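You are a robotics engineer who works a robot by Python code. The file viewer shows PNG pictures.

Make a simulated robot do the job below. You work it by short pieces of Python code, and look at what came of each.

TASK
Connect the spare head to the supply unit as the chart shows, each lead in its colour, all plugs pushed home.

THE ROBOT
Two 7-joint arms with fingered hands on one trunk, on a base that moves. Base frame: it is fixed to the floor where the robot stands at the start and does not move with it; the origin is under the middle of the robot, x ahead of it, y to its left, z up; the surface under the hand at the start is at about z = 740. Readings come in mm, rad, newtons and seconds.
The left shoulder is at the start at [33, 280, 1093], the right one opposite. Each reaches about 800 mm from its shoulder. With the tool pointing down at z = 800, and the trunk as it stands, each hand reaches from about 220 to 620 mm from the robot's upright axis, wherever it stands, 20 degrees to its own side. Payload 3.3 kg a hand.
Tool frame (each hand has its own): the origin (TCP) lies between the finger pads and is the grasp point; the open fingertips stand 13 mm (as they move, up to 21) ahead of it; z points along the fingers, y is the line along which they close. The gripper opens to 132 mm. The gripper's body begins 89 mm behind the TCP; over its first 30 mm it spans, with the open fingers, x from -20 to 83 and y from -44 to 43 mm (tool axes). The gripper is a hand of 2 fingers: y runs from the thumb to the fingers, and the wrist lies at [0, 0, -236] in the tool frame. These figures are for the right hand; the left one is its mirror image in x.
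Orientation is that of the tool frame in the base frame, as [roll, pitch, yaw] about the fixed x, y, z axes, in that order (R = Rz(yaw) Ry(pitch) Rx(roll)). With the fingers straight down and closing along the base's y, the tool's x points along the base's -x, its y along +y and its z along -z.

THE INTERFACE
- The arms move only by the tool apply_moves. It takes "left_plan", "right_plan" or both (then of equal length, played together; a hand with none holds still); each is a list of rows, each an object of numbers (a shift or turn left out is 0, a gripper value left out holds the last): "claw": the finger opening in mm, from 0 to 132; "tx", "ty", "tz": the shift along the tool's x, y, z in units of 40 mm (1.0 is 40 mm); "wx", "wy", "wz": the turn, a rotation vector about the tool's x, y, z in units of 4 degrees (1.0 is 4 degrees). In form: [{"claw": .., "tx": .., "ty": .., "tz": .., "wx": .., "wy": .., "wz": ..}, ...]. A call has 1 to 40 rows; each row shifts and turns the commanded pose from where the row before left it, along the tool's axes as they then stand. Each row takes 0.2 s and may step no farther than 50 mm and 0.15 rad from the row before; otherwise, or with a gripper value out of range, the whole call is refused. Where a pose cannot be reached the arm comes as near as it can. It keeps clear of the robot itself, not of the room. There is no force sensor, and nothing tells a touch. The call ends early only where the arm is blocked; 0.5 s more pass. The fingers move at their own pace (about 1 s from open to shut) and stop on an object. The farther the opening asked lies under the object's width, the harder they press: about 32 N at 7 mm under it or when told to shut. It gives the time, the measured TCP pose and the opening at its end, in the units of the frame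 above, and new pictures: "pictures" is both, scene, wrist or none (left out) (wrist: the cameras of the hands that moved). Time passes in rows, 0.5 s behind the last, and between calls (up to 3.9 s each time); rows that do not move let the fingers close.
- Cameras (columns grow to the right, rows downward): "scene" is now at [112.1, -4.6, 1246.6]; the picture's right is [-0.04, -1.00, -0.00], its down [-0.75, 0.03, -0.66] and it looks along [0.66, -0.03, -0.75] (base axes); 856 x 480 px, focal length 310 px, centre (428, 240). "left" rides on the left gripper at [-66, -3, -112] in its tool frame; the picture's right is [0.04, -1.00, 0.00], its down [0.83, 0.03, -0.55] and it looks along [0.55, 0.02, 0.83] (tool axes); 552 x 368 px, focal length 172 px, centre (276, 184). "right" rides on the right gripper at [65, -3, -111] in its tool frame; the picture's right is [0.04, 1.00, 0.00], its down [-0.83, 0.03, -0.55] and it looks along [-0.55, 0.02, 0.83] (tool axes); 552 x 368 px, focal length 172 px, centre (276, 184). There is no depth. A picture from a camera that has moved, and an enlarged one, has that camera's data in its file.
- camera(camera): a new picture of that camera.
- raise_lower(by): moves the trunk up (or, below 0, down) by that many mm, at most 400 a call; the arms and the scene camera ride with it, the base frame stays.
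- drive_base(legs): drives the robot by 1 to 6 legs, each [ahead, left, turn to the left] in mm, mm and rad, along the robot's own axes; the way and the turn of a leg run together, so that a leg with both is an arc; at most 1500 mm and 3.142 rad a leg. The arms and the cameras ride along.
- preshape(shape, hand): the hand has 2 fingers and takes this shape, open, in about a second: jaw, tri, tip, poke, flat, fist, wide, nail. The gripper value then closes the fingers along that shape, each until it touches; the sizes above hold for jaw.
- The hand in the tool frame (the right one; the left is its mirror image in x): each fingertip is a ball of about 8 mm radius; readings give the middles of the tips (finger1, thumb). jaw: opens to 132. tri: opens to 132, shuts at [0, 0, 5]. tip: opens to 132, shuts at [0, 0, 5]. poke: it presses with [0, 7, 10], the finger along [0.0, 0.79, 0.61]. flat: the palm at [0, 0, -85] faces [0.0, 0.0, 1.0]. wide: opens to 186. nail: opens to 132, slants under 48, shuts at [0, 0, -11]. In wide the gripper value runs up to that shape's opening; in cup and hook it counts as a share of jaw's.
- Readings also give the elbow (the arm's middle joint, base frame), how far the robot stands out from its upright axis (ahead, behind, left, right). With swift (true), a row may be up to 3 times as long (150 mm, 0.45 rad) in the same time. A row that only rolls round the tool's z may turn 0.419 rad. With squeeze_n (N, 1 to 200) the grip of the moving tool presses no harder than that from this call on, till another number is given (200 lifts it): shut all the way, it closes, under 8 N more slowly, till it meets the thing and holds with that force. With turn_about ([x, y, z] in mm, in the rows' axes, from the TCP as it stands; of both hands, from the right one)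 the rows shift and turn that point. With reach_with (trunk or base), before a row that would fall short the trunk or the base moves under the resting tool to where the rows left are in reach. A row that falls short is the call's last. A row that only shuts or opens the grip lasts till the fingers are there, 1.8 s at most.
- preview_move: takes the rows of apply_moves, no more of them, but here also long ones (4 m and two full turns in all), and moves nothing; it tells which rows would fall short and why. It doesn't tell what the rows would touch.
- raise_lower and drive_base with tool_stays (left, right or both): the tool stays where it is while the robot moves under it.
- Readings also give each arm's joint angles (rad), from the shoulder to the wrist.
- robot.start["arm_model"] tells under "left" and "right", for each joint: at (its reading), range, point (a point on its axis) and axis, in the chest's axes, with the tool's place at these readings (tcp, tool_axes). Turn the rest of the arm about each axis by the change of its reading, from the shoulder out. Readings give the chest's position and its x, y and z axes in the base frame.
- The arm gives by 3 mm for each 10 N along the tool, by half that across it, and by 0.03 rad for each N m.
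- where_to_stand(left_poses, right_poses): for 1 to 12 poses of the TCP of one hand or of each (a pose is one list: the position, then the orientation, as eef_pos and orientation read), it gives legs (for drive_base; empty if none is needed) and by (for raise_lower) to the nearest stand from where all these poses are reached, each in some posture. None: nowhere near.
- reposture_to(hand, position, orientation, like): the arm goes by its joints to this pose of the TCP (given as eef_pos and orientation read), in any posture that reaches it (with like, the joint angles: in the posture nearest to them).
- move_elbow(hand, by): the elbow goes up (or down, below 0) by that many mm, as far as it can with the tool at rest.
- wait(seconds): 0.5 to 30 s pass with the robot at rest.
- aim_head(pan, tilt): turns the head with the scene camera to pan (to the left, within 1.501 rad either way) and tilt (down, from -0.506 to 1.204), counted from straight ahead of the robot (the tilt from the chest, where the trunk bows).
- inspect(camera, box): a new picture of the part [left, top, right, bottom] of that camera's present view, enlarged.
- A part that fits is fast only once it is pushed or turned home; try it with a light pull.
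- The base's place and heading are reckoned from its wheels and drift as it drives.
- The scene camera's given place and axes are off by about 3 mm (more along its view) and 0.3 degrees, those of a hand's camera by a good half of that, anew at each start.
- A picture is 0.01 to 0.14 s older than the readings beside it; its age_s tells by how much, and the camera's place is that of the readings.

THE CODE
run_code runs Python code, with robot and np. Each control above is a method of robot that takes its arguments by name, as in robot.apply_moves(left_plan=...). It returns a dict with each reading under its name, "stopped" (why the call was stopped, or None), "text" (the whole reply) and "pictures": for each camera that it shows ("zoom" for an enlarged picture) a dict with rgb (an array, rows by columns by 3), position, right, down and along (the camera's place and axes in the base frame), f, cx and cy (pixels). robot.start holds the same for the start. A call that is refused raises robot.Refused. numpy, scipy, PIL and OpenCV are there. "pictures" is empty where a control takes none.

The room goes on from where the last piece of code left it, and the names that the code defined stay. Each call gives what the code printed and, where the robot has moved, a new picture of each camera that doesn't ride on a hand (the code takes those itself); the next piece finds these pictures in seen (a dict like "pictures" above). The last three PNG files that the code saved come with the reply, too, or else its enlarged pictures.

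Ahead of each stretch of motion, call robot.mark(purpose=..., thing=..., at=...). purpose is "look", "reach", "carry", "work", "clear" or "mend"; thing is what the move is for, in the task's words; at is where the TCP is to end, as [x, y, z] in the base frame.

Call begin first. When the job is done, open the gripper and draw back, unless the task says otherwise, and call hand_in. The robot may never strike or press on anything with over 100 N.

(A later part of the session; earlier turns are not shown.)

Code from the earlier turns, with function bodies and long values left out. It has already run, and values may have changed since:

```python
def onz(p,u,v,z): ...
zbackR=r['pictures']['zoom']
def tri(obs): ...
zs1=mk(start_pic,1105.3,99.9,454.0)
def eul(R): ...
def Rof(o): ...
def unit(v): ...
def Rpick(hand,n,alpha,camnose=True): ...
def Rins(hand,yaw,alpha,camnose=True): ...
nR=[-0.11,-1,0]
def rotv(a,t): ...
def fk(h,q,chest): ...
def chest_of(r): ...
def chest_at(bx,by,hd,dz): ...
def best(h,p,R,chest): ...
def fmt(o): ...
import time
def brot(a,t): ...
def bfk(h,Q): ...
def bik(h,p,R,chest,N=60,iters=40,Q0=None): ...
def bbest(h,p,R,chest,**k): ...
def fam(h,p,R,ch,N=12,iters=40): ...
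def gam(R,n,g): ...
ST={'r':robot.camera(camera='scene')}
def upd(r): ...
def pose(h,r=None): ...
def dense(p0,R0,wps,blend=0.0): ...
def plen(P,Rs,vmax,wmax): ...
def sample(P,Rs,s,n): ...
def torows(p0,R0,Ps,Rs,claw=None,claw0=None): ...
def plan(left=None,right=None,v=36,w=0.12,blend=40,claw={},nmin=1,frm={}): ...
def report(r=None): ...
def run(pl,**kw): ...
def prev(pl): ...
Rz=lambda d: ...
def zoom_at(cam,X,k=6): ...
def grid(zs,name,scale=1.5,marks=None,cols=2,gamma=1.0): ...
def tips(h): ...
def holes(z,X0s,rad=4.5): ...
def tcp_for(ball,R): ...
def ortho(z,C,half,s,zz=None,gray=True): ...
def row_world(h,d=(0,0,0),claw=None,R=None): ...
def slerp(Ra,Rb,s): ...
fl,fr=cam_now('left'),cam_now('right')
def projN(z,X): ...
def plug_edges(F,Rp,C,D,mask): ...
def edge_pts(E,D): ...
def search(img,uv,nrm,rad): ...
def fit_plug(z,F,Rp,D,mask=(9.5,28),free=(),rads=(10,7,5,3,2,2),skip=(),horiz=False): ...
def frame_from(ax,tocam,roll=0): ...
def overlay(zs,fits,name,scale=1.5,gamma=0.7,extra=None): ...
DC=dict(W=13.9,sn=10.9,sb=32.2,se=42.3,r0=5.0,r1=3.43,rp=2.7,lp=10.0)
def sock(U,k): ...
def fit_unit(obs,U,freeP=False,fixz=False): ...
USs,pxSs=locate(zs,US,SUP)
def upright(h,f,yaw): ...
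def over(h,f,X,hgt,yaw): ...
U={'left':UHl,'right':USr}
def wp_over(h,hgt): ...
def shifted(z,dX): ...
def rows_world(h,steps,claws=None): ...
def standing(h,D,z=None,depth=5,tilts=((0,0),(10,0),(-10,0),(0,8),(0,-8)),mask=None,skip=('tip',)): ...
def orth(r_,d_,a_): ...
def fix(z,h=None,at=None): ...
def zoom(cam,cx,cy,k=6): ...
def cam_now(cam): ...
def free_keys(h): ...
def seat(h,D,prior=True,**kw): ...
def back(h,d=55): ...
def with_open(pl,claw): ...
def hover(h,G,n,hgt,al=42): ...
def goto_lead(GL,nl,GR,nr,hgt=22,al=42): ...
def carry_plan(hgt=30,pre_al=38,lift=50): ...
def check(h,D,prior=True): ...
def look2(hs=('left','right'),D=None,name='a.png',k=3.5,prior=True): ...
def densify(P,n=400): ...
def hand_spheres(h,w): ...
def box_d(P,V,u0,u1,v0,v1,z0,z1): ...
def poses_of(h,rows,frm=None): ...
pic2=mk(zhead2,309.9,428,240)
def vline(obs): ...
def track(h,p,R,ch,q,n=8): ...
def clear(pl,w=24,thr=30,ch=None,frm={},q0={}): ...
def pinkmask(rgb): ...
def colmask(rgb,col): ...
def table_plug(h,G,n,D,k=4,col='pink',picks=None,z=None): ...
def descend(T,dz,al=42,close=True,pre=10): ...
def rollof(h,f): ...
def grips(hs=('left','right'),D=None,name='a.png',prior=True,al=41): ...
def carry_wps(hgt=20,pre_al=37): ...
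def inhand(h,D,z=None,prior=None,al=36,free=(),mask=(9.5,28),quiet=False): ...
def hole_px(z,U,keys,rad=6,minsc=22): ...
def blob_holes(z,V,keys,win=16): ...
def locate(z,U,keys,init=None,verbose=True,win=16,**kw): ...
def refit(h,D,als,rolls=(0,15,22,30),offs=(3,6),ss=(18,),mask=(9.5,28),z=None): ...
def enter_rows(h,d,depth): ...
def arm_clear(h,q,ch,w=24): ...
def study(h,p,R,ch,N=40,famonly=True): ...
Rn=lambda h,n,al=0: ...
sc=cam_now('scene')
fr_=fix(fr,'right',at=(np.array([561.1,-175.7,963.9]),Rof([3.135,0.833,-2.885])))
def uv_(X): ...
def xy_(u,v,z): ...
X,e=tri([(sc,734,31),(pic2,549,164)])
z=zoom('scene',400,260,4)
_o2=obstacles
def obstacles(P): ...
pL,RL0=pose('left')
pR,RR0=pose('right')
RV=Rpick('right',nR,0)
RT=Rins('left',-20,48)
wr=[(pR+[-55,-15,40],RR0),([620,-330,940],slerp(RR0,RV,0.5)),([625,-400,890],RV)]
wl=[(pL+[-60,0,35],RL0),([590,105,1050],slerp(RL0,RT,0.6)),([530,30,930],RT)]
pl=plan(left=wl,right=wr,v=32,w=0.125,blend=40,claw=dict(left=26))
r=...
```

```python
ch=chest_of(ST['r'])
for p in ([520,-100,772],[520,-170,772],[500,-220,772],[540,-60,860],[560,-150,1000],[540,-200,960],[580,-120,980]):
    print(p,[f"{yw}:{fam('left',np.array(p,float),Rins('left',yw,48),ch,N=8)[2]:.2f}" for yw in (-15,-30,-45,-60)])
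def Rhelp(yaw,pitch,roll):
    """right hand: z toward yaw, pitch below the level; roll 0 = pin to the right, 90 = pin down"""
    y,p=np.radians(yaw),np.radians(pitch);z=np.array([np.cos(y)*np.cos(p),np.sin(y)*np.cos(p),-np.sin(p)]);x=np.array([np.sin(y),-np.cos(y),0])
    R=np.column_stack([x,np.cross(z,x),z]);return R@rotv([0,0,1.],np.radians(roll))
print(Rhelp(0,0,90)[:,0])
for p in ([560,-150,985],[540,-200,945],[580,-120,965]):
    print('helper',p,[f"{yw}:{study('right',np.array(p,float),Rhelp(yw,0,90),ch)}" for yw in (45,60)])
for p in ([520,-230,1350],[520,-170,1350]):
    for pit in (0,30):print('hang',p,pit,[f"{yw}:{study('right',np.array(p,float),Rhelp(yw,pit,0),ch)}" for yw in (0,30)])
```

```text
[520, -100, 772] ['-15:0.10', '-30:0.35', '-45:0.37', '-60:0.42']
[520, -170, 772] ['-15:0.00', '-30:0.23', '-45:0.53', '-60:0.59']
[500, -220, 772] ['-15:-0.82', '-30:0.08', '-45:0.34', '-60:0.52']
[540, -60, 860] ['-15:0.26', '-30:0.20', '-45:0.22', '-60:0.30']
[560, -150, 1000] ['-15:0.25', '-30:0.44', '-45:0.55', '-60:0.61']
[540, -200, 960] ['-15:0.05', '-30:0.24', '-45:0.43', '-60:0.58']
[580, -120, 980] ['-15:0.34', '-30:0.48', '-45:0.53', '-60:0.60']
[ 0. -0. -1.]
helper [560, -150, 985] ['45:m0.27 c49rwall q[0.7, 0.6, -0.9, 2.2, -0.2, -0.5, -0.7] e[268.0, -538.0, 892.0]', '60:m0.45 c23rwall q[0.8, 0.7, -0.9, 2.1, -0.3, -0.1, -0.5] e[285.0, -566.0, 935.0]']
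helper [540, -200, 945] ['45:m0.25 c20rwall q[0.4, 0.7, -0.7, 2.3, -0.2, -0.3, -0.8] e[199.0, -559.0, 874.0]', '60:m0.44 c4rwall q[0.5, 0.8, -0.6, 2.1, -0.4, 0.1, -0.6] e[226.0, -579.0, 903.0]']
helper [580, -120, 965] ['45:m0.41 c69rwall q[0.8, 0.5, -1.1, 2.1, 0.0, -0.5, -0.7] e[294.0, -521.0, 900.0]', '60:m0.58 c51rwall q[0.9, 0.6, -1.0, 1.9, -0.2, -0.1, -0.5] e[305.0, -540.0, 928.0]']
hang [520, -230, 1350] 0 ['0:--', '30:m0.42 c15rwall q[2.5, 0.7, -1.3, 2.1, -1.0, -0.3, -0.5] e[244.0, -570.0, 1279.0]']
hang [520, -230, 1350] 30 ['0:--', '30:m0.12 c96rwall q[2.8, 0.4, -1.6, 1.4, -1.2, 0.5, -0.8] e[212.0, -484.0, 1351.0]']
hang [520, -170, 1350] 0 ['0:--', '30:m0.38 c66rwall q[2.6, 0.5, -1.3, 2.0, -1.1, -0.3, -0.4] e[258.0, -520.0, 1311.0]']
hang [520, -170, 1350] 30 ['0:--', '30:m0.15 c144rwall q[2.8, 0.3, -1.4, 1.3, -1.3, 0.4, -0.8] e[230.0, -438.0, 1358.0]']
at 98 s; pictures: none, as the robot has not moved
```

```python
RT=Rins('left',-32,48)
wl=[(pL+[-60,0,35],RL0),([585,60,1050],slerp(RL0,RT,0.6)),([545,-80,900],RT)]
pl=plan(left=wl,right=wr,v=32,w=0.125,blend=40,claw=dict(left=22));r=prev(pl);clear(pl,w=20,thr=40)
if 'short' not in r['text']:
    robot.mark(purpose='mend',thing='pink cable',at=[625,-400,890])
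    r=run(pl,squeeze_n=200)
    r=upd(robot.preshape(shape='nail',hand='right'))
    a=cam_now('right');grid([a],'a.png',gamma=0.7,scale=2)
```

```text
{'left_plan': 18, 'right_plan': 18} every row is in reach
left fingertips at the last pose, as now bent (base frame): [[544.0, -86.0, 894.0], [550.0, -75.0, 895.0]]
right fingertips at the last pose, as now bent (base frame): [[620.0, -400.0, 886.0], [631.0, -401.0, 887.0]]
left margin 0.13 {'head': (17.6, 0, 0), 'plugD': (11.1, 0, 8)} end q [2.21, 0.21, -1.97, 2.26, -1.01, -0.47, 1.57] elb [ 437.  185. 1238.]
right margin 0.05 {'supply': (20.7, 0, 0)} end q [2.07, 0.04, -2.51, 0.82, -1.15, 0.93, -0.79] elb [ 397. -403. 1194.]
left [545.9, -78.8, 896.8] [-3.141, -0.734, -0.558] w 21.2 q [2.2, 0.21, -1.97, 2.29, -1.03, -0.49, 1.59] elb [437.1, 181.7, 1239.3]
right [625.6, -402.0, 891.4] [-3.14, 0.0, -1.678] w 0.0 q [2.08, 0.04, -2.49, 0.83, -1.17, 0.92, -0.81] elb [391.4, -406.3, 1197.3]
t 102.6 base [119.5, -98.3, -0.105] chest [137.2, -101.3, 1092.8] stopped None
["left joints allow a turn about the tool's z of: [4.538, -1.396]", "right joints allow a turn about the tool's z of: [4.014, -2.269]"]
at 104 s; pictures: scene, a.png
```

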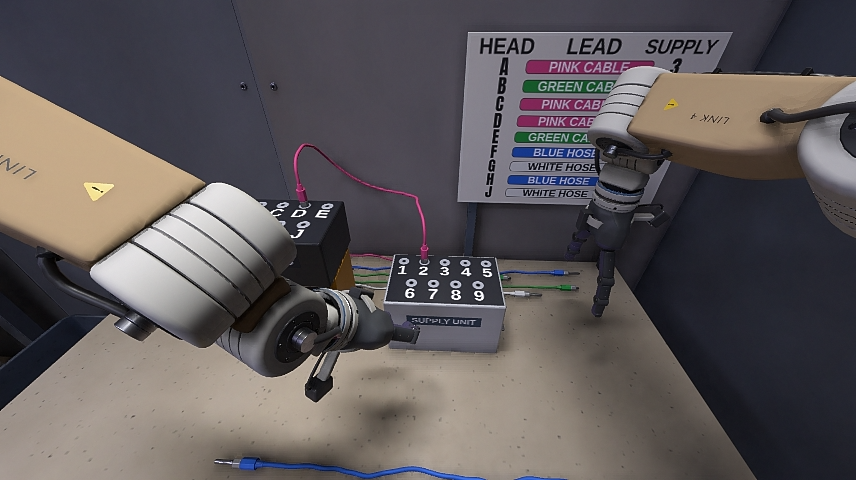

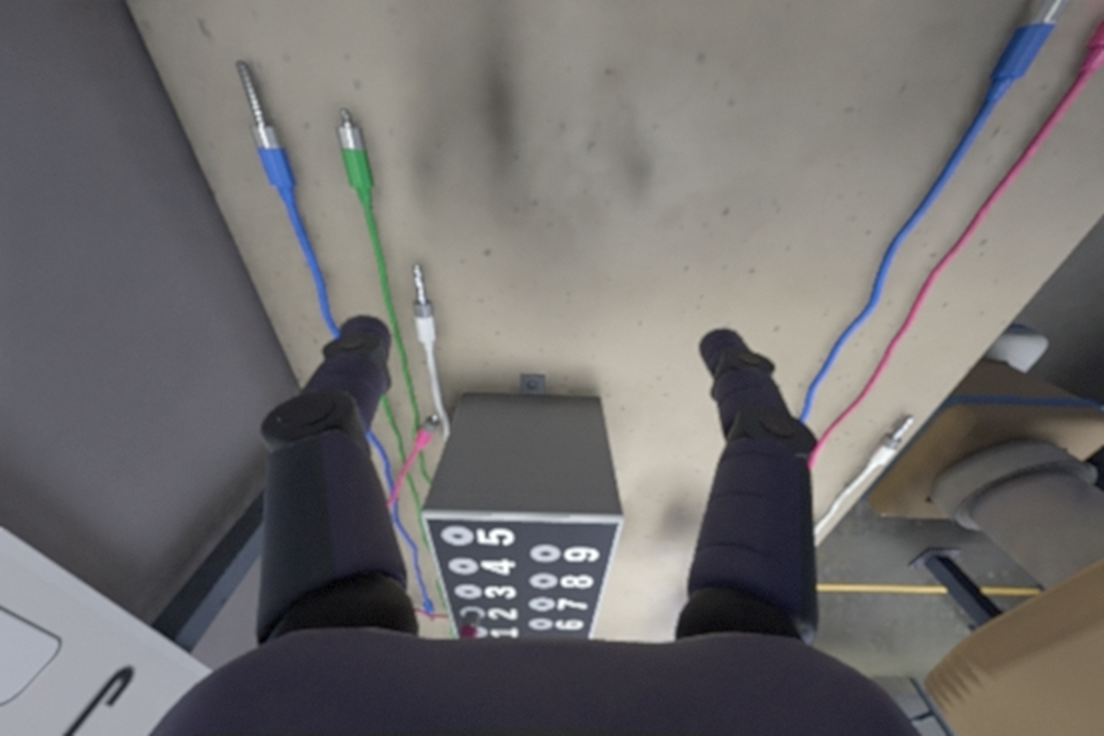

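```python
z=zoom('right',212,245,3);grid([z],'a.png',gamma=0.7,scale=2);zpk=z
sc=cam_now('scene');grid([zoom('scene',535,283,5)],'b.png',gamma=0.8)
for nm,(u,v,zz) in dict(tip=(437,417,750),rear=(418,448,750),c1=(400,480,747),c2=(390,505,745),wtip=(418,266,747),wend=(430,350,747),gtip=(344,110,747),btip=(241,62,747),bL=(428,607,747),pkL=(447,617,747),corner=(463,395,740)).items():print(nm,uv_(onz(a,u/2,v/2,zz)))
```

```text
tip [158.77 -44.07 750.  ]
rear [114.58 -70.08 750.  ]
c1 [  57.98 -101.21  747.  ]
c2 [   7.25 -124.32  745.  ]
wtip [305.85 -38.01 747.  ]
wend [233.05 -40.32 747.  ]
gtip [397.74 -65.78 747.  ]
btip [ 417.09 -117.11  747.  ]
bL [-268.51 -120.69  747.  ]
pkL [-306.11  -93.96  747.  ]
corner [179.22 -18.96 740.  ]
at 104 s; pictures: a.png, b.png
```

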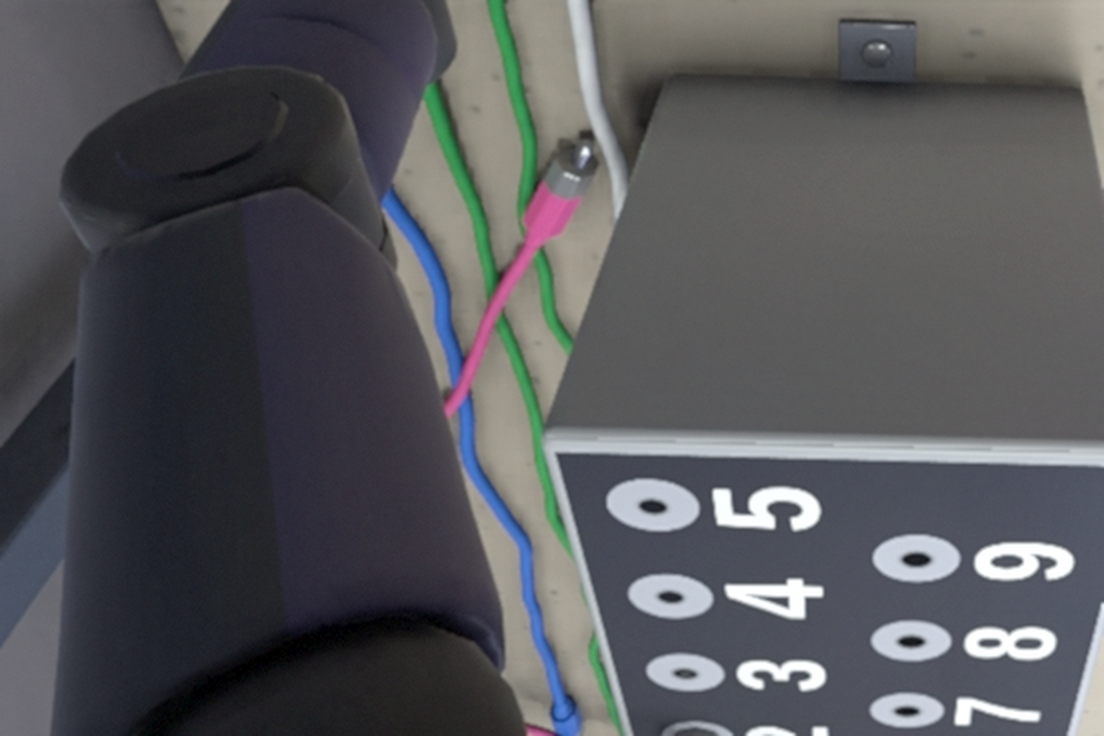

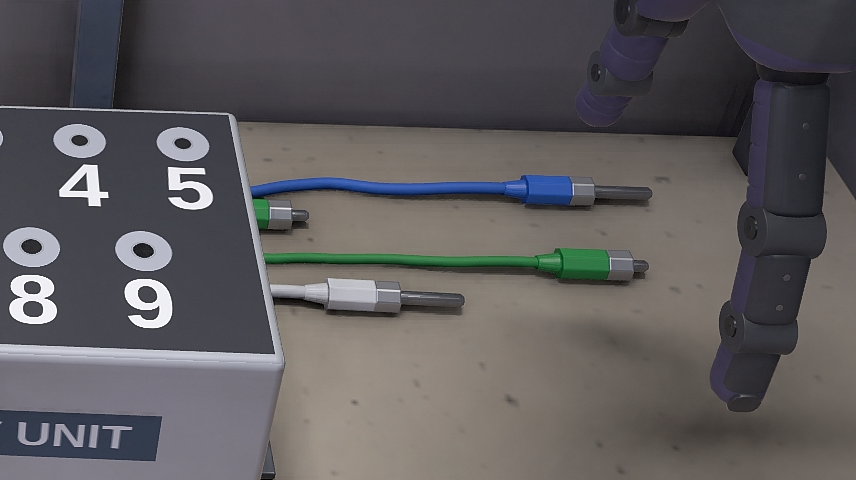

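```python
robot.mark(purpose='reach',thing='green cable',at=[745,-475,750])
r=upd(robot.drive_base(legs=[[0,0,np.radians(34)]],tool_stays='right'));report(r)
print([l for l in r['text'].split('\n') if 'stands' in l or 'head' in l])
a=cam_now('right');grid([a],'a.png',gamma=0.7,scale=1.5)
```

```text
left [486.6, 117.3, 898.4] [-3.139, -0.734, -0.072] w 21.2 q [2.2, 0.22, -1.97, 2.28, -1.02, -0.49, 1.58] elb [266.4, 300.1, 1237.5]
right [626.7, -399.7, 891.3] [3.14, 0.002, -1.671] w 131.8 q [2.48, 1.04, -2.35, 1.76, -1.48, 0.37, -0.52] elb [458.5, -525.5, 1203.4]
t 108.3 base [115.8, -99.5, 0.381] chest [135.5, -94.7, 1094.0] stopped None
['robot x, y, heading: [115.8, -99.5, 0.381]', 'stands out: [447.0, 306.0, 388.0, 597.0]', 'head pan, tilt: [0.049, 0.621]']
at 108 s; pictures: scene, a.png
```

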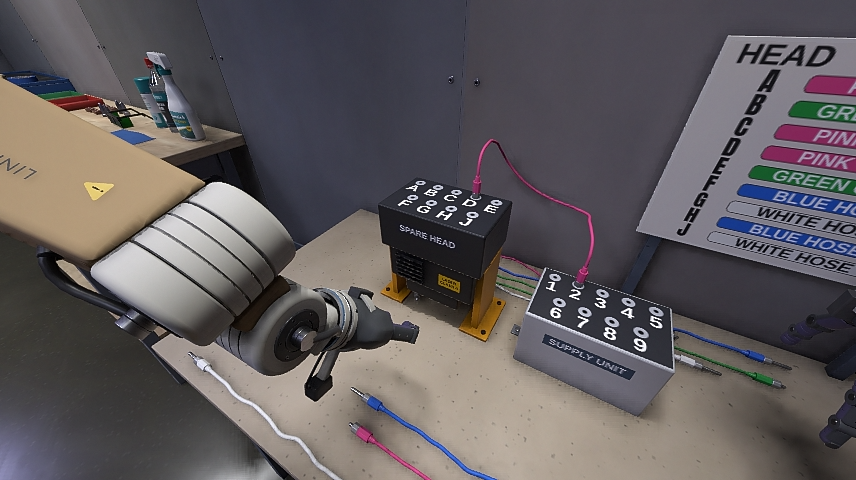

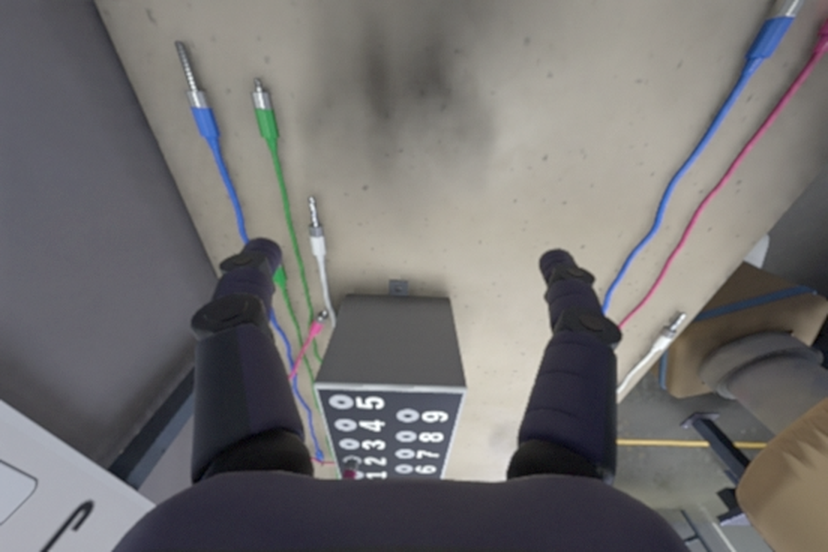

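```python
Bn=np.array([0,-0.3,-11.])
def nail_pose(G,n,zb,al=0):
    R=Rpick('right',n,al);return np.array([G[0],G[1],zb])-R@Bn,R
tip=onz(a,258/1.5,80/1.5,747);end=onz(a,272/1.5,150/1.5,748);n1=unit((tip-end)*[1,1,0]);print(tip,end,n1)
n1=unit([-0.1,-1,0]);G1=tip-n1*17.7
pl=plan(right=[nail_pose(G1+[-15,8,0],n1,830),nail_pose(G1,n1,775)],claw=dict(right=21),v=26,blend=30);r=prev(pl);clear(pl,w=21,thr=50)
r2=prev(plan(right=[nail_pose(G1+[-15,8,0],n1,830),nail_pose(G1,n1,749.5)],v=26,blend=30))
if 'short' not in r2['text']:
    r=run(pl)
    tR=table_plug('right',G1-n1*11,n1,DC,col='green',k=3.5)
    overlay([tR['z'],cam_now('right')],[tR,None],'a.png',scale=1.3)
```

```text
[ 743.15 -488.91  747.  ] [ 749.84 -439.38  748.  ] [-0.13 -0.99 -0.  ]
{'right_plan': 10} every row is in reach
right fingertips at the last pose, as now bent (base frame): [[670.0, -462.0, 758.0], [817.0, -477.0, 759.0]]
right margin 0.00 {'table': (10.0, 9, 0), 'chart': (21.6, 9, 18)} end q [1.64, 0.64, -2.28, 0.31, -1.32, 0.67, -1.34] elb [ 542. -401. 1076.]
{'right_plan': 11} every row is in reach
right fingertips at the last pose, as now bent (base frame): [[670.0, -462.0, 732.0], [817.0, -477.0, 734.0]]
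left [486.6, 117.2, 898.4] [-3.139, -0.734, -0.072] w 21.2 q [2.2, 0.22, -1.97, 2.29, -1.03, -0.49, 1.58] elb [267.1, 300.5, 1239.6]
right [744.5, -470.3, 764.0] [-3.139, 0.002, -1.671] w 19.9 q [1.81, 0.79, -2.36, 0.74, -1.18, 0.56, -1.08] elb [526.2, -443.8, 1108.9]
t 111.6 base [115.8, -99.5, 0.381] chest [136.0, -94.7, 1093.5] stopped None
["right joints allow a turn about the tool's z of: [4.363, -2.094]"]
right G [ 745.87 -462.49  747.28] n [-0.11 -0.99  0.  ] roll 0.2 inl 0.90 G-ball [  1.36   7.8  -11.42]
at 112 s; pictures: scene, a.png
```

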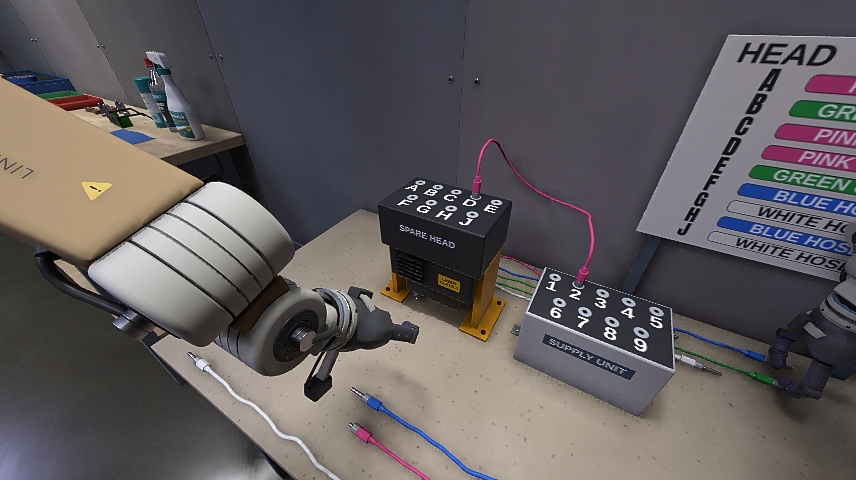

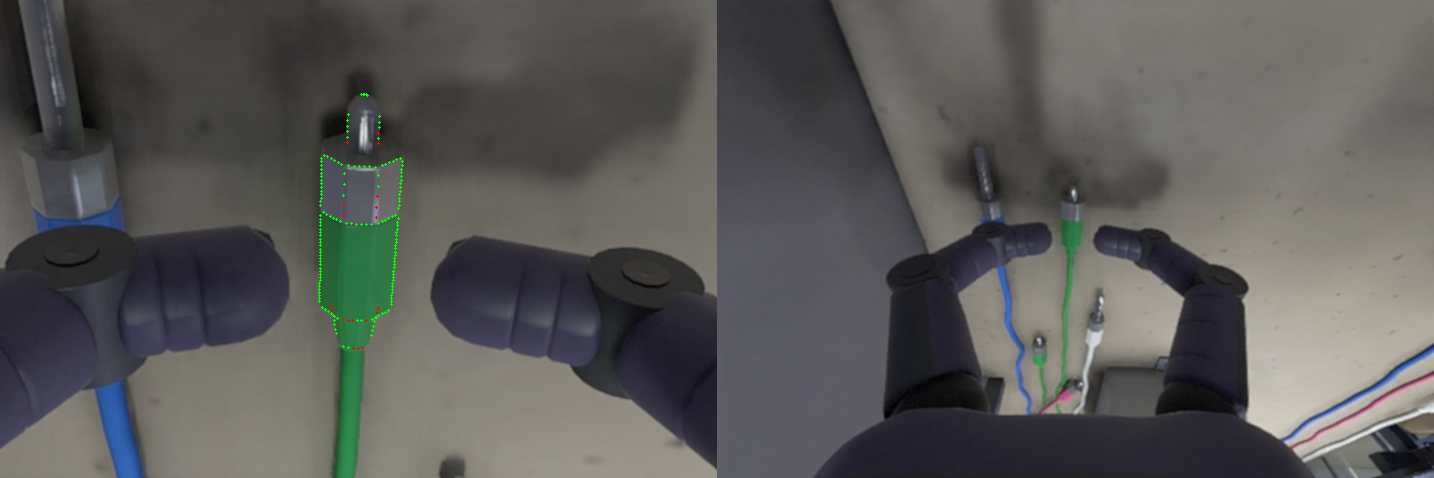

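```python
def nail_pick(f,zb=749.3,s=8,sq=20,lift=14):
    G=f['F']+f['ax']*s
    pl=plan(right=[nail_pose(G,f['n'],zb+11),nail_pose(G,f['n'],zb)],v=10,w=0.06,blend=4)
    pl['right_plan']+=[{},{'claw':0},{},{},{}]
    if lift: pl['right_plan']+=[dict(tz=-lift*0.4/40),dict(tz=-lift*0.6/40)]
    return run(pl,squeeze_n=sq)
def innail(D,prior=None,al=0,s=8,quiet=False):
    h='right';p,R=pose(h);z=zoom(h,276,196 if D['lp']<15 else 170,4 if D['lp']<15 else 3);out=[];sc=lambda f:f['inl']-0.3*f['rms'];mask=(s-6,s+13)
    if prior is not None:
        out.append(fit_plug(z,p+R@prior['Ft'],R@prior['Rt'],D,rads=(6,4,3,2,2),mask=mask));al=prior['al']
    for da,ds,dy in ((0,0,-1.5),(0,0,1),(-7,0,-1.5),(7,0,-1.5),(0,-2,-1.5),(0,2,-1.5),(-15,0,-1.5),(15,0,-1.5),(-25,0,-1.5)):
        if out and max(sc(f) for f in out)>0.72:break
        a=np.radians(al+da);n=R@np.array([np.cos(a),0,np.sin(a)]);c=R@np.array([np.sin(a),0,-np.cos(a)])
        out.append(fit_plug(z,p+R@(Bn+[0,dy,0])-1.5*c+(s+ds)*n,frame_from(-n,c,0),D,mask=mask))
    f=max(out,key=sc);f['z']=z;f['Ft']=R.T@(f['F']-p);f['Rt']=R.T@f['R'];f['tipt']=R.T@(f['tip']-p);f['axt']=R.T@f['ax']
    at=-f['axt'];f['al']=np.degrees(np.arctan2(at[2],at[0]));f['side']=np.degrees(np.arcsin(at[1]))
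    a=np.radians(f['al']);c=R@np.array([np.sin(a),0,-np.cos(a)]);d=(p+R@Bn)-f['F'];f['s']=d@f['ax'];f['off']=(d-f['s']*f['ax'])@c
    if not quiet:print('helper F_t',f['Ft'],'alpha %.1f side %.1f s %.1f off %.1f roll %.0f inl %.2f'%(f['al'],f['side'],f['s'],f['off'],rollof(h,f),f['inl']),ST['r']['right_fingertips'])
    return f
r=nail_pick(tR);HP=innail(DC);overlay([HP['z']],[HP],'a.png',scale=1.3)
```

```text
left [486.6, 117.4, 898.4] [-3.139, -0.734, -0.072] w 21.2 q [2.19, 0.21, -1.97, 2.28, -1.02, -0.49, 1.58] elb [268.6, 300.4, 1240.1]
right [744.1, -472.7, 752.0] [-3.14, -0.001, -1.68] w 9.6 q [1.74, 0.77, -2.31, 0.65, -1.19, 0.56, -1.12] elb [533.9, -440.2, 1099.5]
t 115.0 base [115.8, -99.5, 0.381] chest [137.0, -94.0, 1094.2] stopped None
["right joints allow a turn about the tool's z of: [4.363, -2.094]"]
helper F_t [  8.76   0.   -11.13] alpha -2.9 side 0.4 s 8.8 off 0.3 roll 0 inl 0.78 [[-0.2, 10.7, -11.8], [-0.3, -13.2, -13.1]]
at 115 s; pictures: scene, a.png
```

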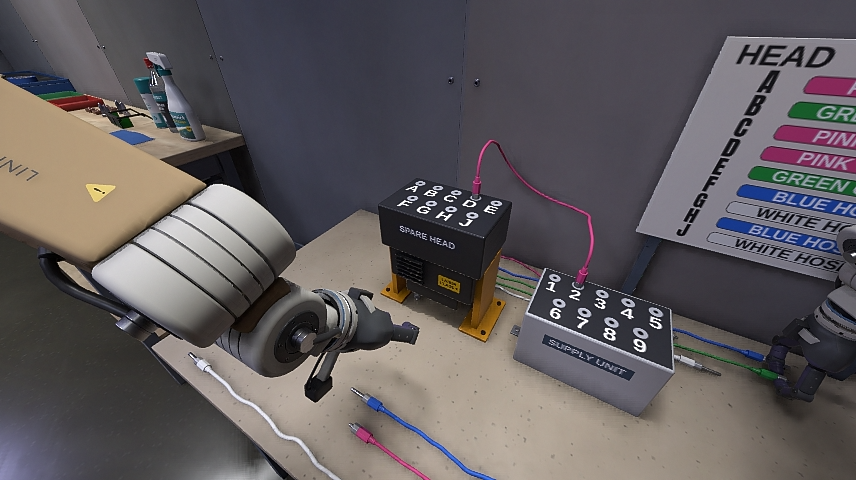

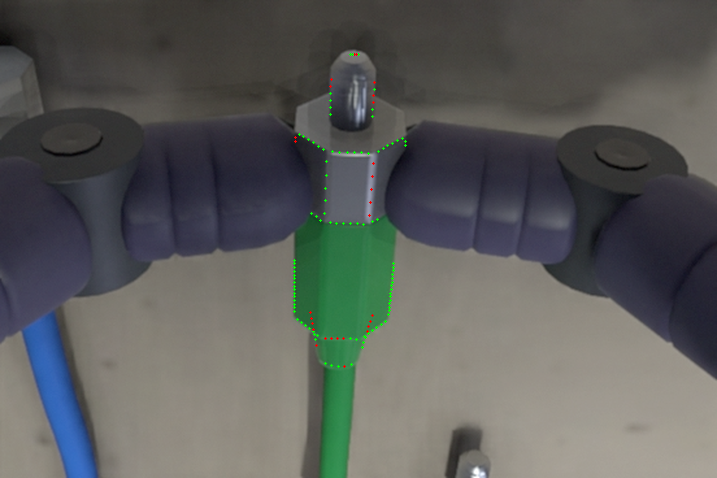

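```python
def lift_wps(u,v,yaw=-6,yaw_top=10):
    return [(xy_(u,v,850),Rhelp(yaw,78,0)),(xy_(u+12,v+6,1000),Rhelp(yaw,52,0)),(xy_(u+15,v+10,1170),Rhelp(yaw+6,32,0)),(xy_(u+5,v+20,1300),Rhelp(yaw+12,20,0)),(xy_(u-15,v+40,1420),Rhelp(yaw_top,12,0))]
u0,v0,_=uv_(pose('right')[0]);print(u0,v0)
W=lift_wps(u0,v0)
pl=plan(right=W,v=30,w=0.1,blend=60);r=prev(pl);clear(pl,w=14,thr=70)
```

```text
379.62434318052584 -65.37111942600825
{'right_plan': 25} right hand would fall short: row 11, 12, 13, 14, 15, 17 (row 11: joint 1, 5 at its end (1 is at the shoulder); short by 20.0 mm and 0.052 rad; another posture of the arm reaches the last pose; with reach_with the robot looks for a place from which the rows are in reach)
right fingertips at the last pose, as now bent (base frame): [[692.0, -455.0, 1412.0], [696.0, -454.0, 1435.0]]
right margin -0.69 {'table': (9.2, 0, 8), 'wall': (55.3, 0, 4), 'rwall': (10.2, 12, 23), 'chart': (28.1, 0, 18), 'post': (63.5, 0, 19)} end q [2.97, 0.91, -1.67, 1.06, -1.47, -0.14, -1.38] elb [ 382. -527. 1287.]
at 115 s; pictures: scene
```

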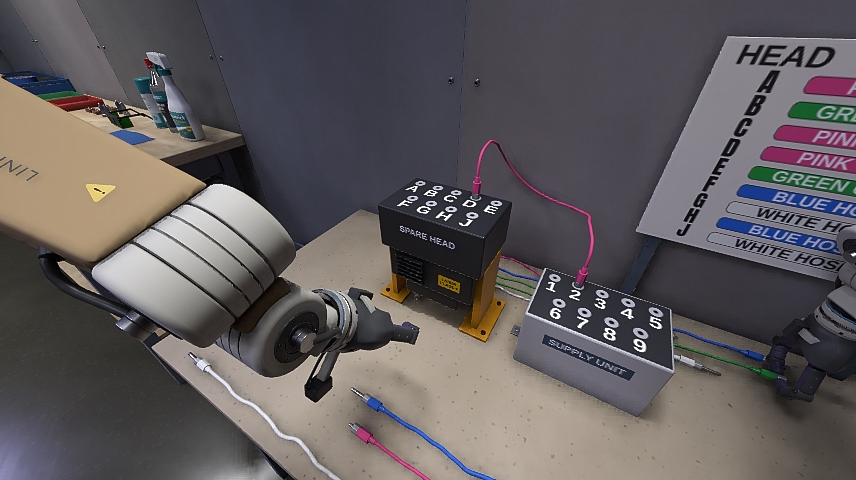

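```python
def score(h,wps,ch=None,frm=None,q=None,w=14,v=45,ignore=('table',),detail=False):
    ch=ch or chest_of(ST['r']);p0,R0=frm or pose(h);q=np.array(ST['r'][h+'_joint angles']) if q is None else q
    P,Rs=dense(p0,R0,wps,0);s=plen(P,Rs,v,0.15);n=int(np.ceil(s[-1]));Ps,Rr=sample(P,Rs,s,n);S=hand_spheres(h,w);mm=9;cc=1e9;ck=None
    for i,(p,R) in enumerate(zip(Ps,Rr)):
        q,err,mg,J=track(h,p,R,ch,q,n=4)
        if i>0: mm=min(mm,mg if err<4 else -err/100)
        X=np.vstack([p+S[:,:3]@R.T,[J[4],(J[4]+J[3])/2,J[3],(J[3]+J[1])/2]]);rad=np.r_[S[:,3],50,48,62,55]
        for k,d in obstacles(X).items():
            if k not in ignore and i>1 and (d-rad).min()<cc:cc=(d-rad).min();ck=k
    return mm,cc,ck,q
t=time.time();res=[]
for yaw2 in (20,40,60):
    for pit2 in (0,20,40):
        for ut in (380,320):
            for mid in (0.35,0.55):
                Re=Rhelp(yaw2,pit2,0);R0=pose('right')[1]
                W=[(xy_(u0,v0+5,860),slerp(R0,Re,mid*0.4)),(xy_(u0,v0+15,1020),slerp(R0,Re,mid+0.2)),(xy_((u0+ut)/2,v0+25,1200),Re),(xy_(ut,v0+45,1420),Re)]
                m,c,k,q=score('right',W);res.append((round(min(m,c/150),2),round(m,2),round(c),k,yaw2,pit2,ut,mid,q.round(1).tolist()))
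res.sort(key=lambda x:-x[0]);print(time.time()-t)
for x in res[:10]:print(x)
```

```text
3.442963123321533
(np.float64(-0.13), np.float64(0.0), -19, 'rwall', 20, 0, 320, 0.35, [3.0, 1.2, -1.6, 1.5, -1.3, -0.1, -1.3])
(np.float64(-0.14), np.float64(0.0), -20, 'rwall', 20, 0, 380, 0.35, [3.0, 1.2, -1.5, 1.3, -1.4, -0.1, -1.5])
(np.float64(-0.14), np.float64(0.05), -21, 'rwall', 40, 0, 320, 0.35, [2.9, 1.1, -1.6, 1.1, -1.3, 0.3, -1.6])
(np.float64(-0.19), np.float64(0.05), -29, 'rwall', 60, 0, 320, 0.35, [2.9, 0.8, -2.4, 0.4, -0.9, 1.4, -1.7])
(np.float64(-0.21), np.float64(0.01), -31, 'rwall', 20, 0, 380, 0.55, [2.9, 1.2, -1.4, 1.3, -1.5, -0.1, -1.5])
(np.float64(-0.21), np.float64(0.08), -31, 'rwall', 20, 0, 320, 0.55, [2.8, 1.2, -1.4, 1.4, -1.4, -0.2, -1.3])
(np.float64(-0.21), np.float64(0.11), -31, 'rwall', 40, 0, 320, 0.55, [2.9, 1.1, -1.5, 1.0, -1.3, 0.3, -1.7])
(np.float64(-0.21), np.float64(0.05), -31, 'rwall', 60, 0, 320, 0.55, [2.9, 0.8, -2.4, 0.4, -0.9, 1.4, -1.7])
(np.float64(-0.35), np.float64(0.01), -53, 'rwall', 60, 0, 380, 0.35, [2.8, 0.9, -2.4, 0.2, 0.2, 1.7, -0.8])
(np.float64(-0.36), np.float64(-0.05), -55, 'rwall', 60, 0, 380, 0.55, [2.8, 0.9, -2.4, 0.2, 0.1, 1.7, -0.8])
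at 115 s; pictures: none, as the robot has not moved
```

```python
t=time.time();res=[];R0=pose('right')[1]
for yaw2 in (-6,15,35):
    for pit2 in (40,55,70):
        for ut,vt in ((380,-55),(350,-55),(380,-20),(340,-20)):
            Re=Rhelp(yaw2,pit2,0)
            W=[(xy_(u0,v0+3,830),slerp(R0,Re,0.25)),(xy_(ut,vt,1030),Re)]
            m,c,k,q=score('right',W);res.append((round(min(m,c/150),2),round(m,2),round(c),k,yaw2,pit2,ut,vt,q.round(1).tolist()))
res.sort(key=lambda x:-x[0]);print(time.time()-t)
for x in res[:8]:print(x)
```

```text
0.8504335880279541
(np.float64(0.04), np.float64(0.04), 28, 'rwall', 35, 55, 350, -55, [2.8, 1.3, -2.2, 1.4, -1.4, 0.3, -1.7])
(np.float64(0.03), np.float64(0.03), 27, 'rwall', 15, 55, 350, -55, [2.8, 1.3, -2.3, 1.6, -1.4, 0.1, -1.2])
(np.float64(0.02), np.float64(0.02), 38, 'chart', -6, 55, 350, -55, [2.8, 1.1, -2.4, 1.7, -1.4, -0.0, -0.6])
(np.float64(0.02), np.float64(0.02), 32, 'chart', 15, 70, 350, -55, [2.7, 0.9, -2.5, 1.2, -1.4, 0.4, -1.3])
(np.float64(0.02), np.float64(0.02), 23, 'rwall', 35, 55, 380, -55, [2.9, 1.3, -2.3, 1.3, -1.4, 0.3, -1.8])
(np.float64(0.02), np.float64(0.02), 32, 'chart', 35, 70, 350, -55, [2.6, 0.9, -2.5, 1.1, -1.4, 0.6, -1.8])
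(np.float64(0.01), np.float64(0.01), 19, 'rwall', -6, 40, 350, -55, [2.8, 1.3, -2.3, 2.1, -1.5, -0.3, -0.5])
(np.float64(0.01), np.float64(0.01), 36, 'rwall', -6, 55, 380, -55, [2.9, 1.2, -2.4, 1.7, -1.5, -0.0, -0.7])
at 115 s; pictures: none, as the robot has not moved
```

```python
res=[]
for yaw2 in (0,20,40):
    for pit2 in (45,60,75):
        for ut,vt in ((300,-55),(300,-10),(300,40),(330,-55)):
            Re=Rhelp(yaw2,pit2,0)
            W=[(xy_(u0,v0+3,830),slerp(R0,Re,0.25)),(xy_(u0-15,v0+8,900),slerp(R0,Re,0.5)),(xy_(ut,vt,1020),Re)]
            m,c,k,q=score('right',W);res.append((round(min(m,c/150),2),round(m,2),round(c),k,yaw2,pit2,ut,vt,q.round(1).tolist()))
res.sort(key=lambda x:-x[0])
for x in res[:6]:print(x)
Re=Rhelp(20,55,0)
W=[(xy_(u0,v0+3,830),slerp(R0,Re,0.25)),(xy_(u0-15,v0+8,900),slerp(R0,Re,0.5)),(xy_(305,-45,1020),Re)]
pl=plan(right=W,v=30,w=0.1,blend=50);r=prev(pl);clear(pl,w=14,thr=70)
```

```text
(np.float64(0.09), np.float64(0.12), 13, 'rwall', 20, 45, 300, -55, [2.6, 1.4, -2.0, 1.9, -1.3, -0.1, -1.1])
(np.float64(0.09), np.float64(0.09), 37, 'chart', 40, 60, 300, -55, [2.6, 1.1, -2.2, 1.4, -1.4, 0.4, -1.6])
(np.float64(0.07), np.float64(0.07), 37, 'chart', 20, 60, 300, -55, [2.6, 1.1, -2.2, 1.6, -1.4, 0.2, -1.1])
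(np.float64(0.07), np.float64(0.16), 10, 'rwall', 40, 45, 300, -55, [2.6, 1.4, -2.0, 1.6, -1.3, 0.2, -1.6])
(np.float64(0.07), np.float64(0.07), 37, 'chart', 40, 60, 330, -55, [2.7, 1.1, -2.3, 1.3, -1.4, 0.4, -1.7])
(np.float64(0.05), np.float64(0.05), 42, 'rwall', 0, 45, 300, -55, [2.6, 1.2, -2.1, 2.0, -1.4, -0.2, -0.5])
{'right_plan': 12} every row is in reach
right fingertips at the last pose, as now bent (base frame): [[717.0, -402.0, 1023.0], [735.0, -395.0, 1038.0]]
right margin 0.07 {'table': (8.7, 0, 8), 'wall': (55.4, 0, 4), 'rwall': (35.2, 11, 23), 'chart': (27.7, 0, 18), 'post': (62.3, 0, 19)} end q [2.68, 1.24, -2.15, 1.72, -1.4, 0.1, -1.09] elb [ 422. -569. 1188.]
at 115 s; pictures: scene
```

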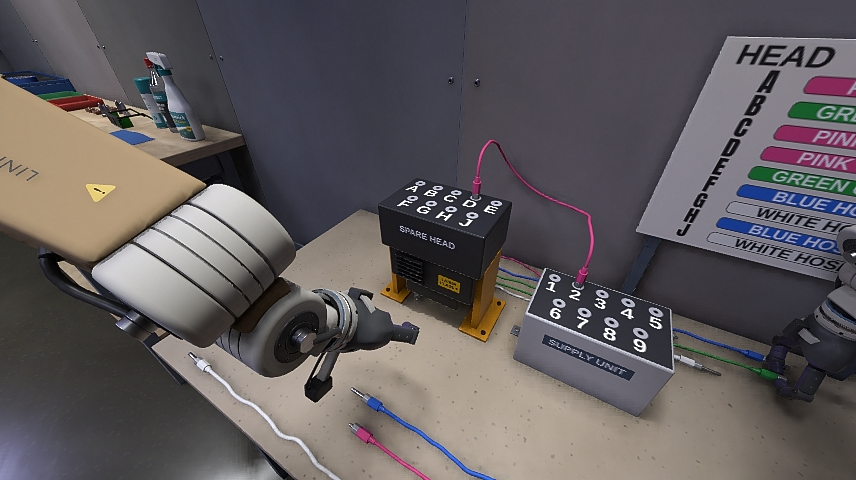

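```python
Re=Rhelp(8,68,0)
W=[(xy_(u0,v0+3,830),slerp(R0,Re,0.4)),(xy_(365,-55,945),Re)]
pl=plan(right=W,v=28,w=0.1,blend=50);r=prev(pl);clear(pl,w=14,thr=90)
if 'short' not in r['text']:
    robot.mark(purpose='carry',thing='green cable',at=xy_(365,-55,1330).tolist())
    r=run(pl)
    print('elbow u',uv_(np.array(r['right_elbow'])))
    r=upd(robot.raise_lower(by=190));report(r)
    HP=innail(DC,prior=HP)
    overlay([HP['z'],cam_now('right')],[None,None],'a.png',scale=1.3)
```

```text
{'right_plan': 9} every row is in reach
right fingertips at the last pose, as now bent (base frame): [[720.0, -459.0, 952.0], [742.0, -456.0, 962.0]]
right margin 0.06 {'table': (8.3, 0, 8), 'wall': (55.4, 0, 4), 'rwall': (52.7, 8, 23), 'chart': (27.6, 0, 18), 'post': (62.5, 0, 19)} end q [2.53, 1.18, -2.27, 1.49, -1.4, 0.12, -1.09] elb [ 442. -553. 1185.]
left [486.8, 117.2, 898.2] [-3.139, -0.734, -0.072] w 21.2 q [2.2, 0.22, -1.97, 2.28, -1.02, -0.49, 1.58] elb [267.7, 300.6, 1236.3]
right [733.6, -458.7, 944.8] [-2.763, 0.003, -1.435] w 9.5 q [2.51, 1.19, -2.2, 1.49, -1.45, 0.11, -1.09] elb [440.1, -555.8, 1182.4]
t 117.4 base [115.8, -99.5, 0.381] chest [135.9, -94.8, 1093.8] stopped None
["right joints allow a turn about the tool's z of: [4.014, -1.92]"]
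elbow u [ 495.1   227.87 1182.4 ]
left [487.4, 117.6, 1088.2] [-3.138, -0.734, -0.069] w 21.2 q [1.78, 0.31, -1.56, 2.22, -1.44, -0.54, 1.46] elb [273.5, 332.4, 1338.5]
right [734.4, -457.2, 1134.2] [-2.763, 0.003, -1.435] w 9.5 q [2.33, 1.17, -2.06, 1.42, -1.48, 0.08, -1.12] elb [440.0, -550.0, 1364.6]
t 120.5 base [115.8, -99.5, 0.381] chest [125.4, -99.5, 1281.2] stopped None
helper F_t [  8.57  -0.08 -11.11] alpha -5.2 side 0.1 s 8.5 off 0.7 roll 0 inl 0.70 [[-0.2, 10.7, -11.8], [-0.3, -13.2, -13.1]]
at 121 s; pictures: scene, a.png
```

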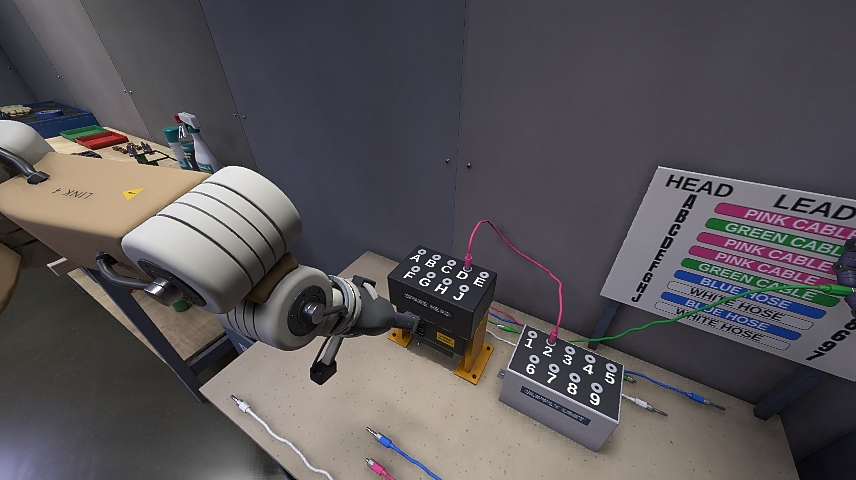

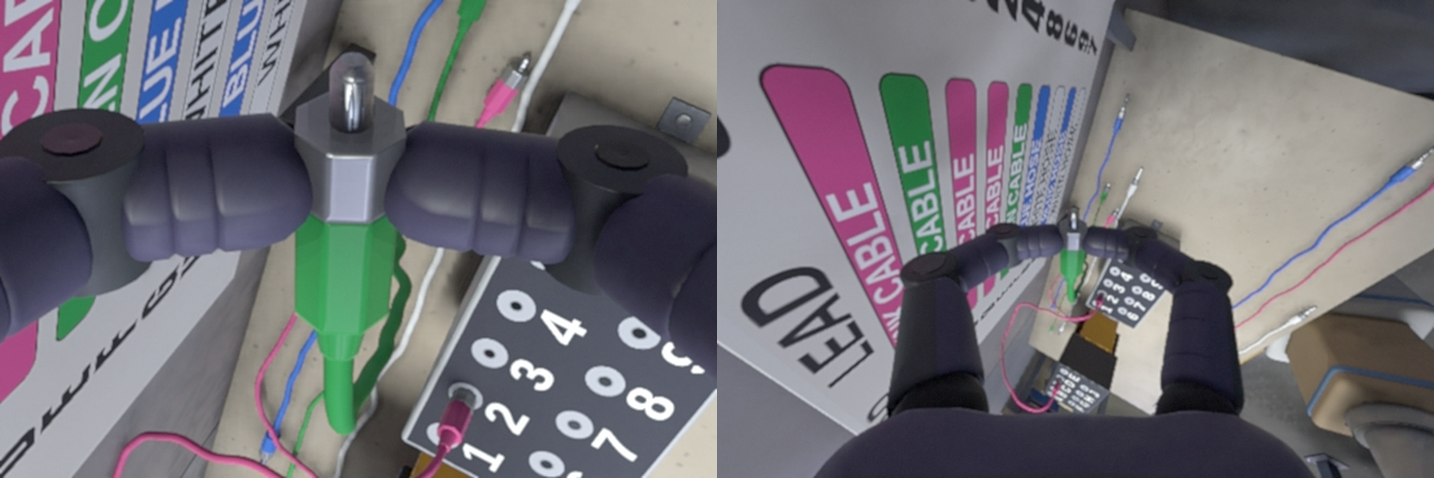

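```python
print(ST['r']['trunk travel left (down, up)'],ST['r']['chest axes'])
r=upd(robot.raise_lower(by=float(ST['r']['trunk travel left (down, up)'][1])-4));report(r)
r=upd(robot.aim_head(pan=-0.62,tilt=0.80))
HP=innail(DC,prior=HP)
grid([cam_now('right')],'a.png',scale=1.5,gamma=0.8)
grid([zoom_at('scene',xy_(200,-50,790),3.5)],'b.png',gamma=0.8)
```

```text
[-565.0, 196.0] [[0.9289, 0.3701, -0.0124], [-0.3701, 0.929, 0.0018], [0.0122, 0.0029, 0.9999]]
left [486.3, 118.4, 1181.8] [-3.139, -0.733, -0.069] w 21.2 q [1.74, 0.31, -1.53, 2.21, -1.47, -0.55, 1.44] elb [271.4, 329.9, 1428.9]
right [733.8, -456.8, 1229.2] [-2.763, 0.003, -1.435] w 9.5 q [2.31, 1.16, -2.06, 1.42, -1.47, 0.08, -1.12] elb [438.9, -550.5, 1460.2]
t 124.3 base [115.8, -99.5, 0.381] chest [125.0, -99.7, 1377.6] stopped the arm was blocked (the scanner: something stands in the trunk's way); the commanded pose is now the measured one
helper F_t [  8.71  -0.04 -11.55] alpha -7.5 side -0.2 s 8.7 off 0.6 roll -0 inl 0.71 [[-0.2, 10.7, -11.8], [-0.3, -13.2, -13.1]]
at 127 s; pictures: scene, a.png, b.png
```

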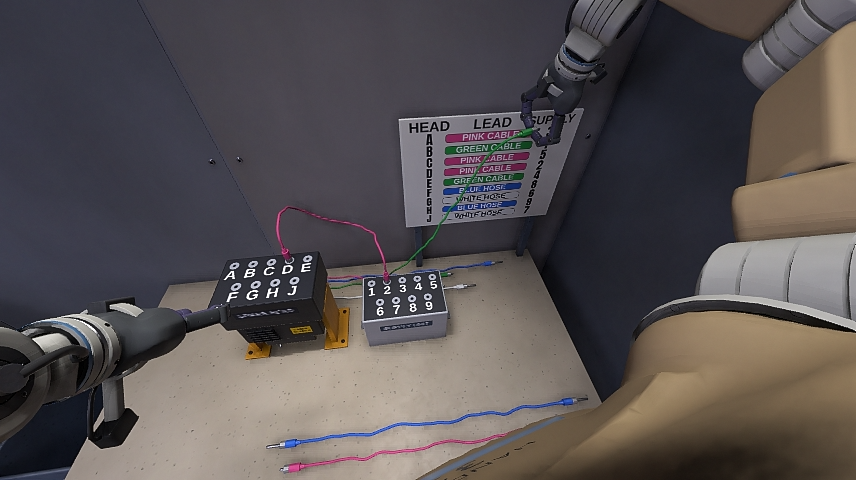

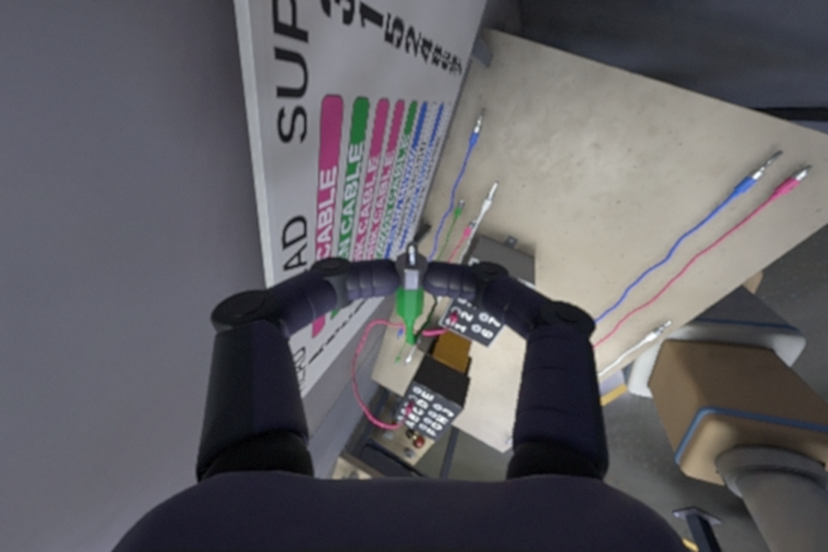

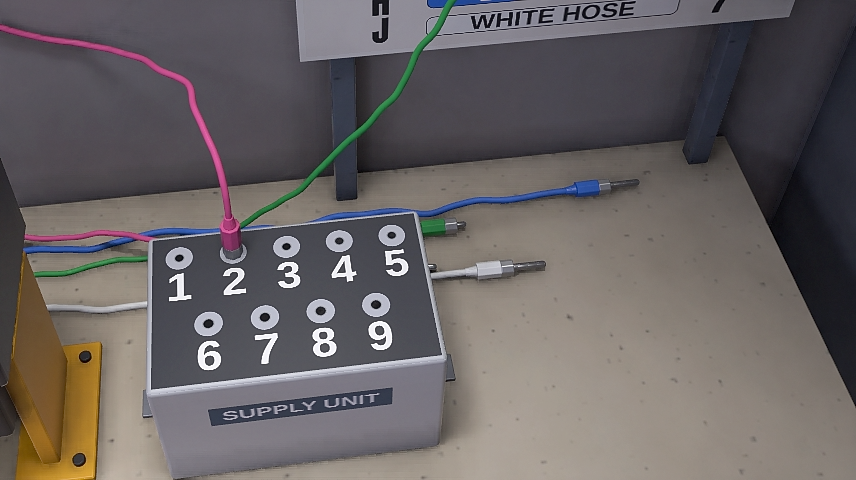

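```python
robot.mark(purpose='look',thing='space above the arm',at=pose('right')[0].tolist())
r=upd(robot.aim_head(pan=-0.85,tilt=-0.05));sc_up=r['pictures']['scene']
print({k:v for k,v in sc_up.items() if k!='rgb'})
grid([sc_up],'a.png',gamma=0.6)
```

```text
{'position': array([ 214.4, -136.5, 1612. ]), 'right': array([-0.45, -0.89,  0.  ]), 'down': array([ 0.04, -0.02, -1.  ]), 'along': array([ 0.89, -0.45,  0.05]), 'f': 309.9, 'cx': 428.0, 'cy': 240.0, 'age_s': 0.13}
at 129 s; pictures: scene, a.png
```

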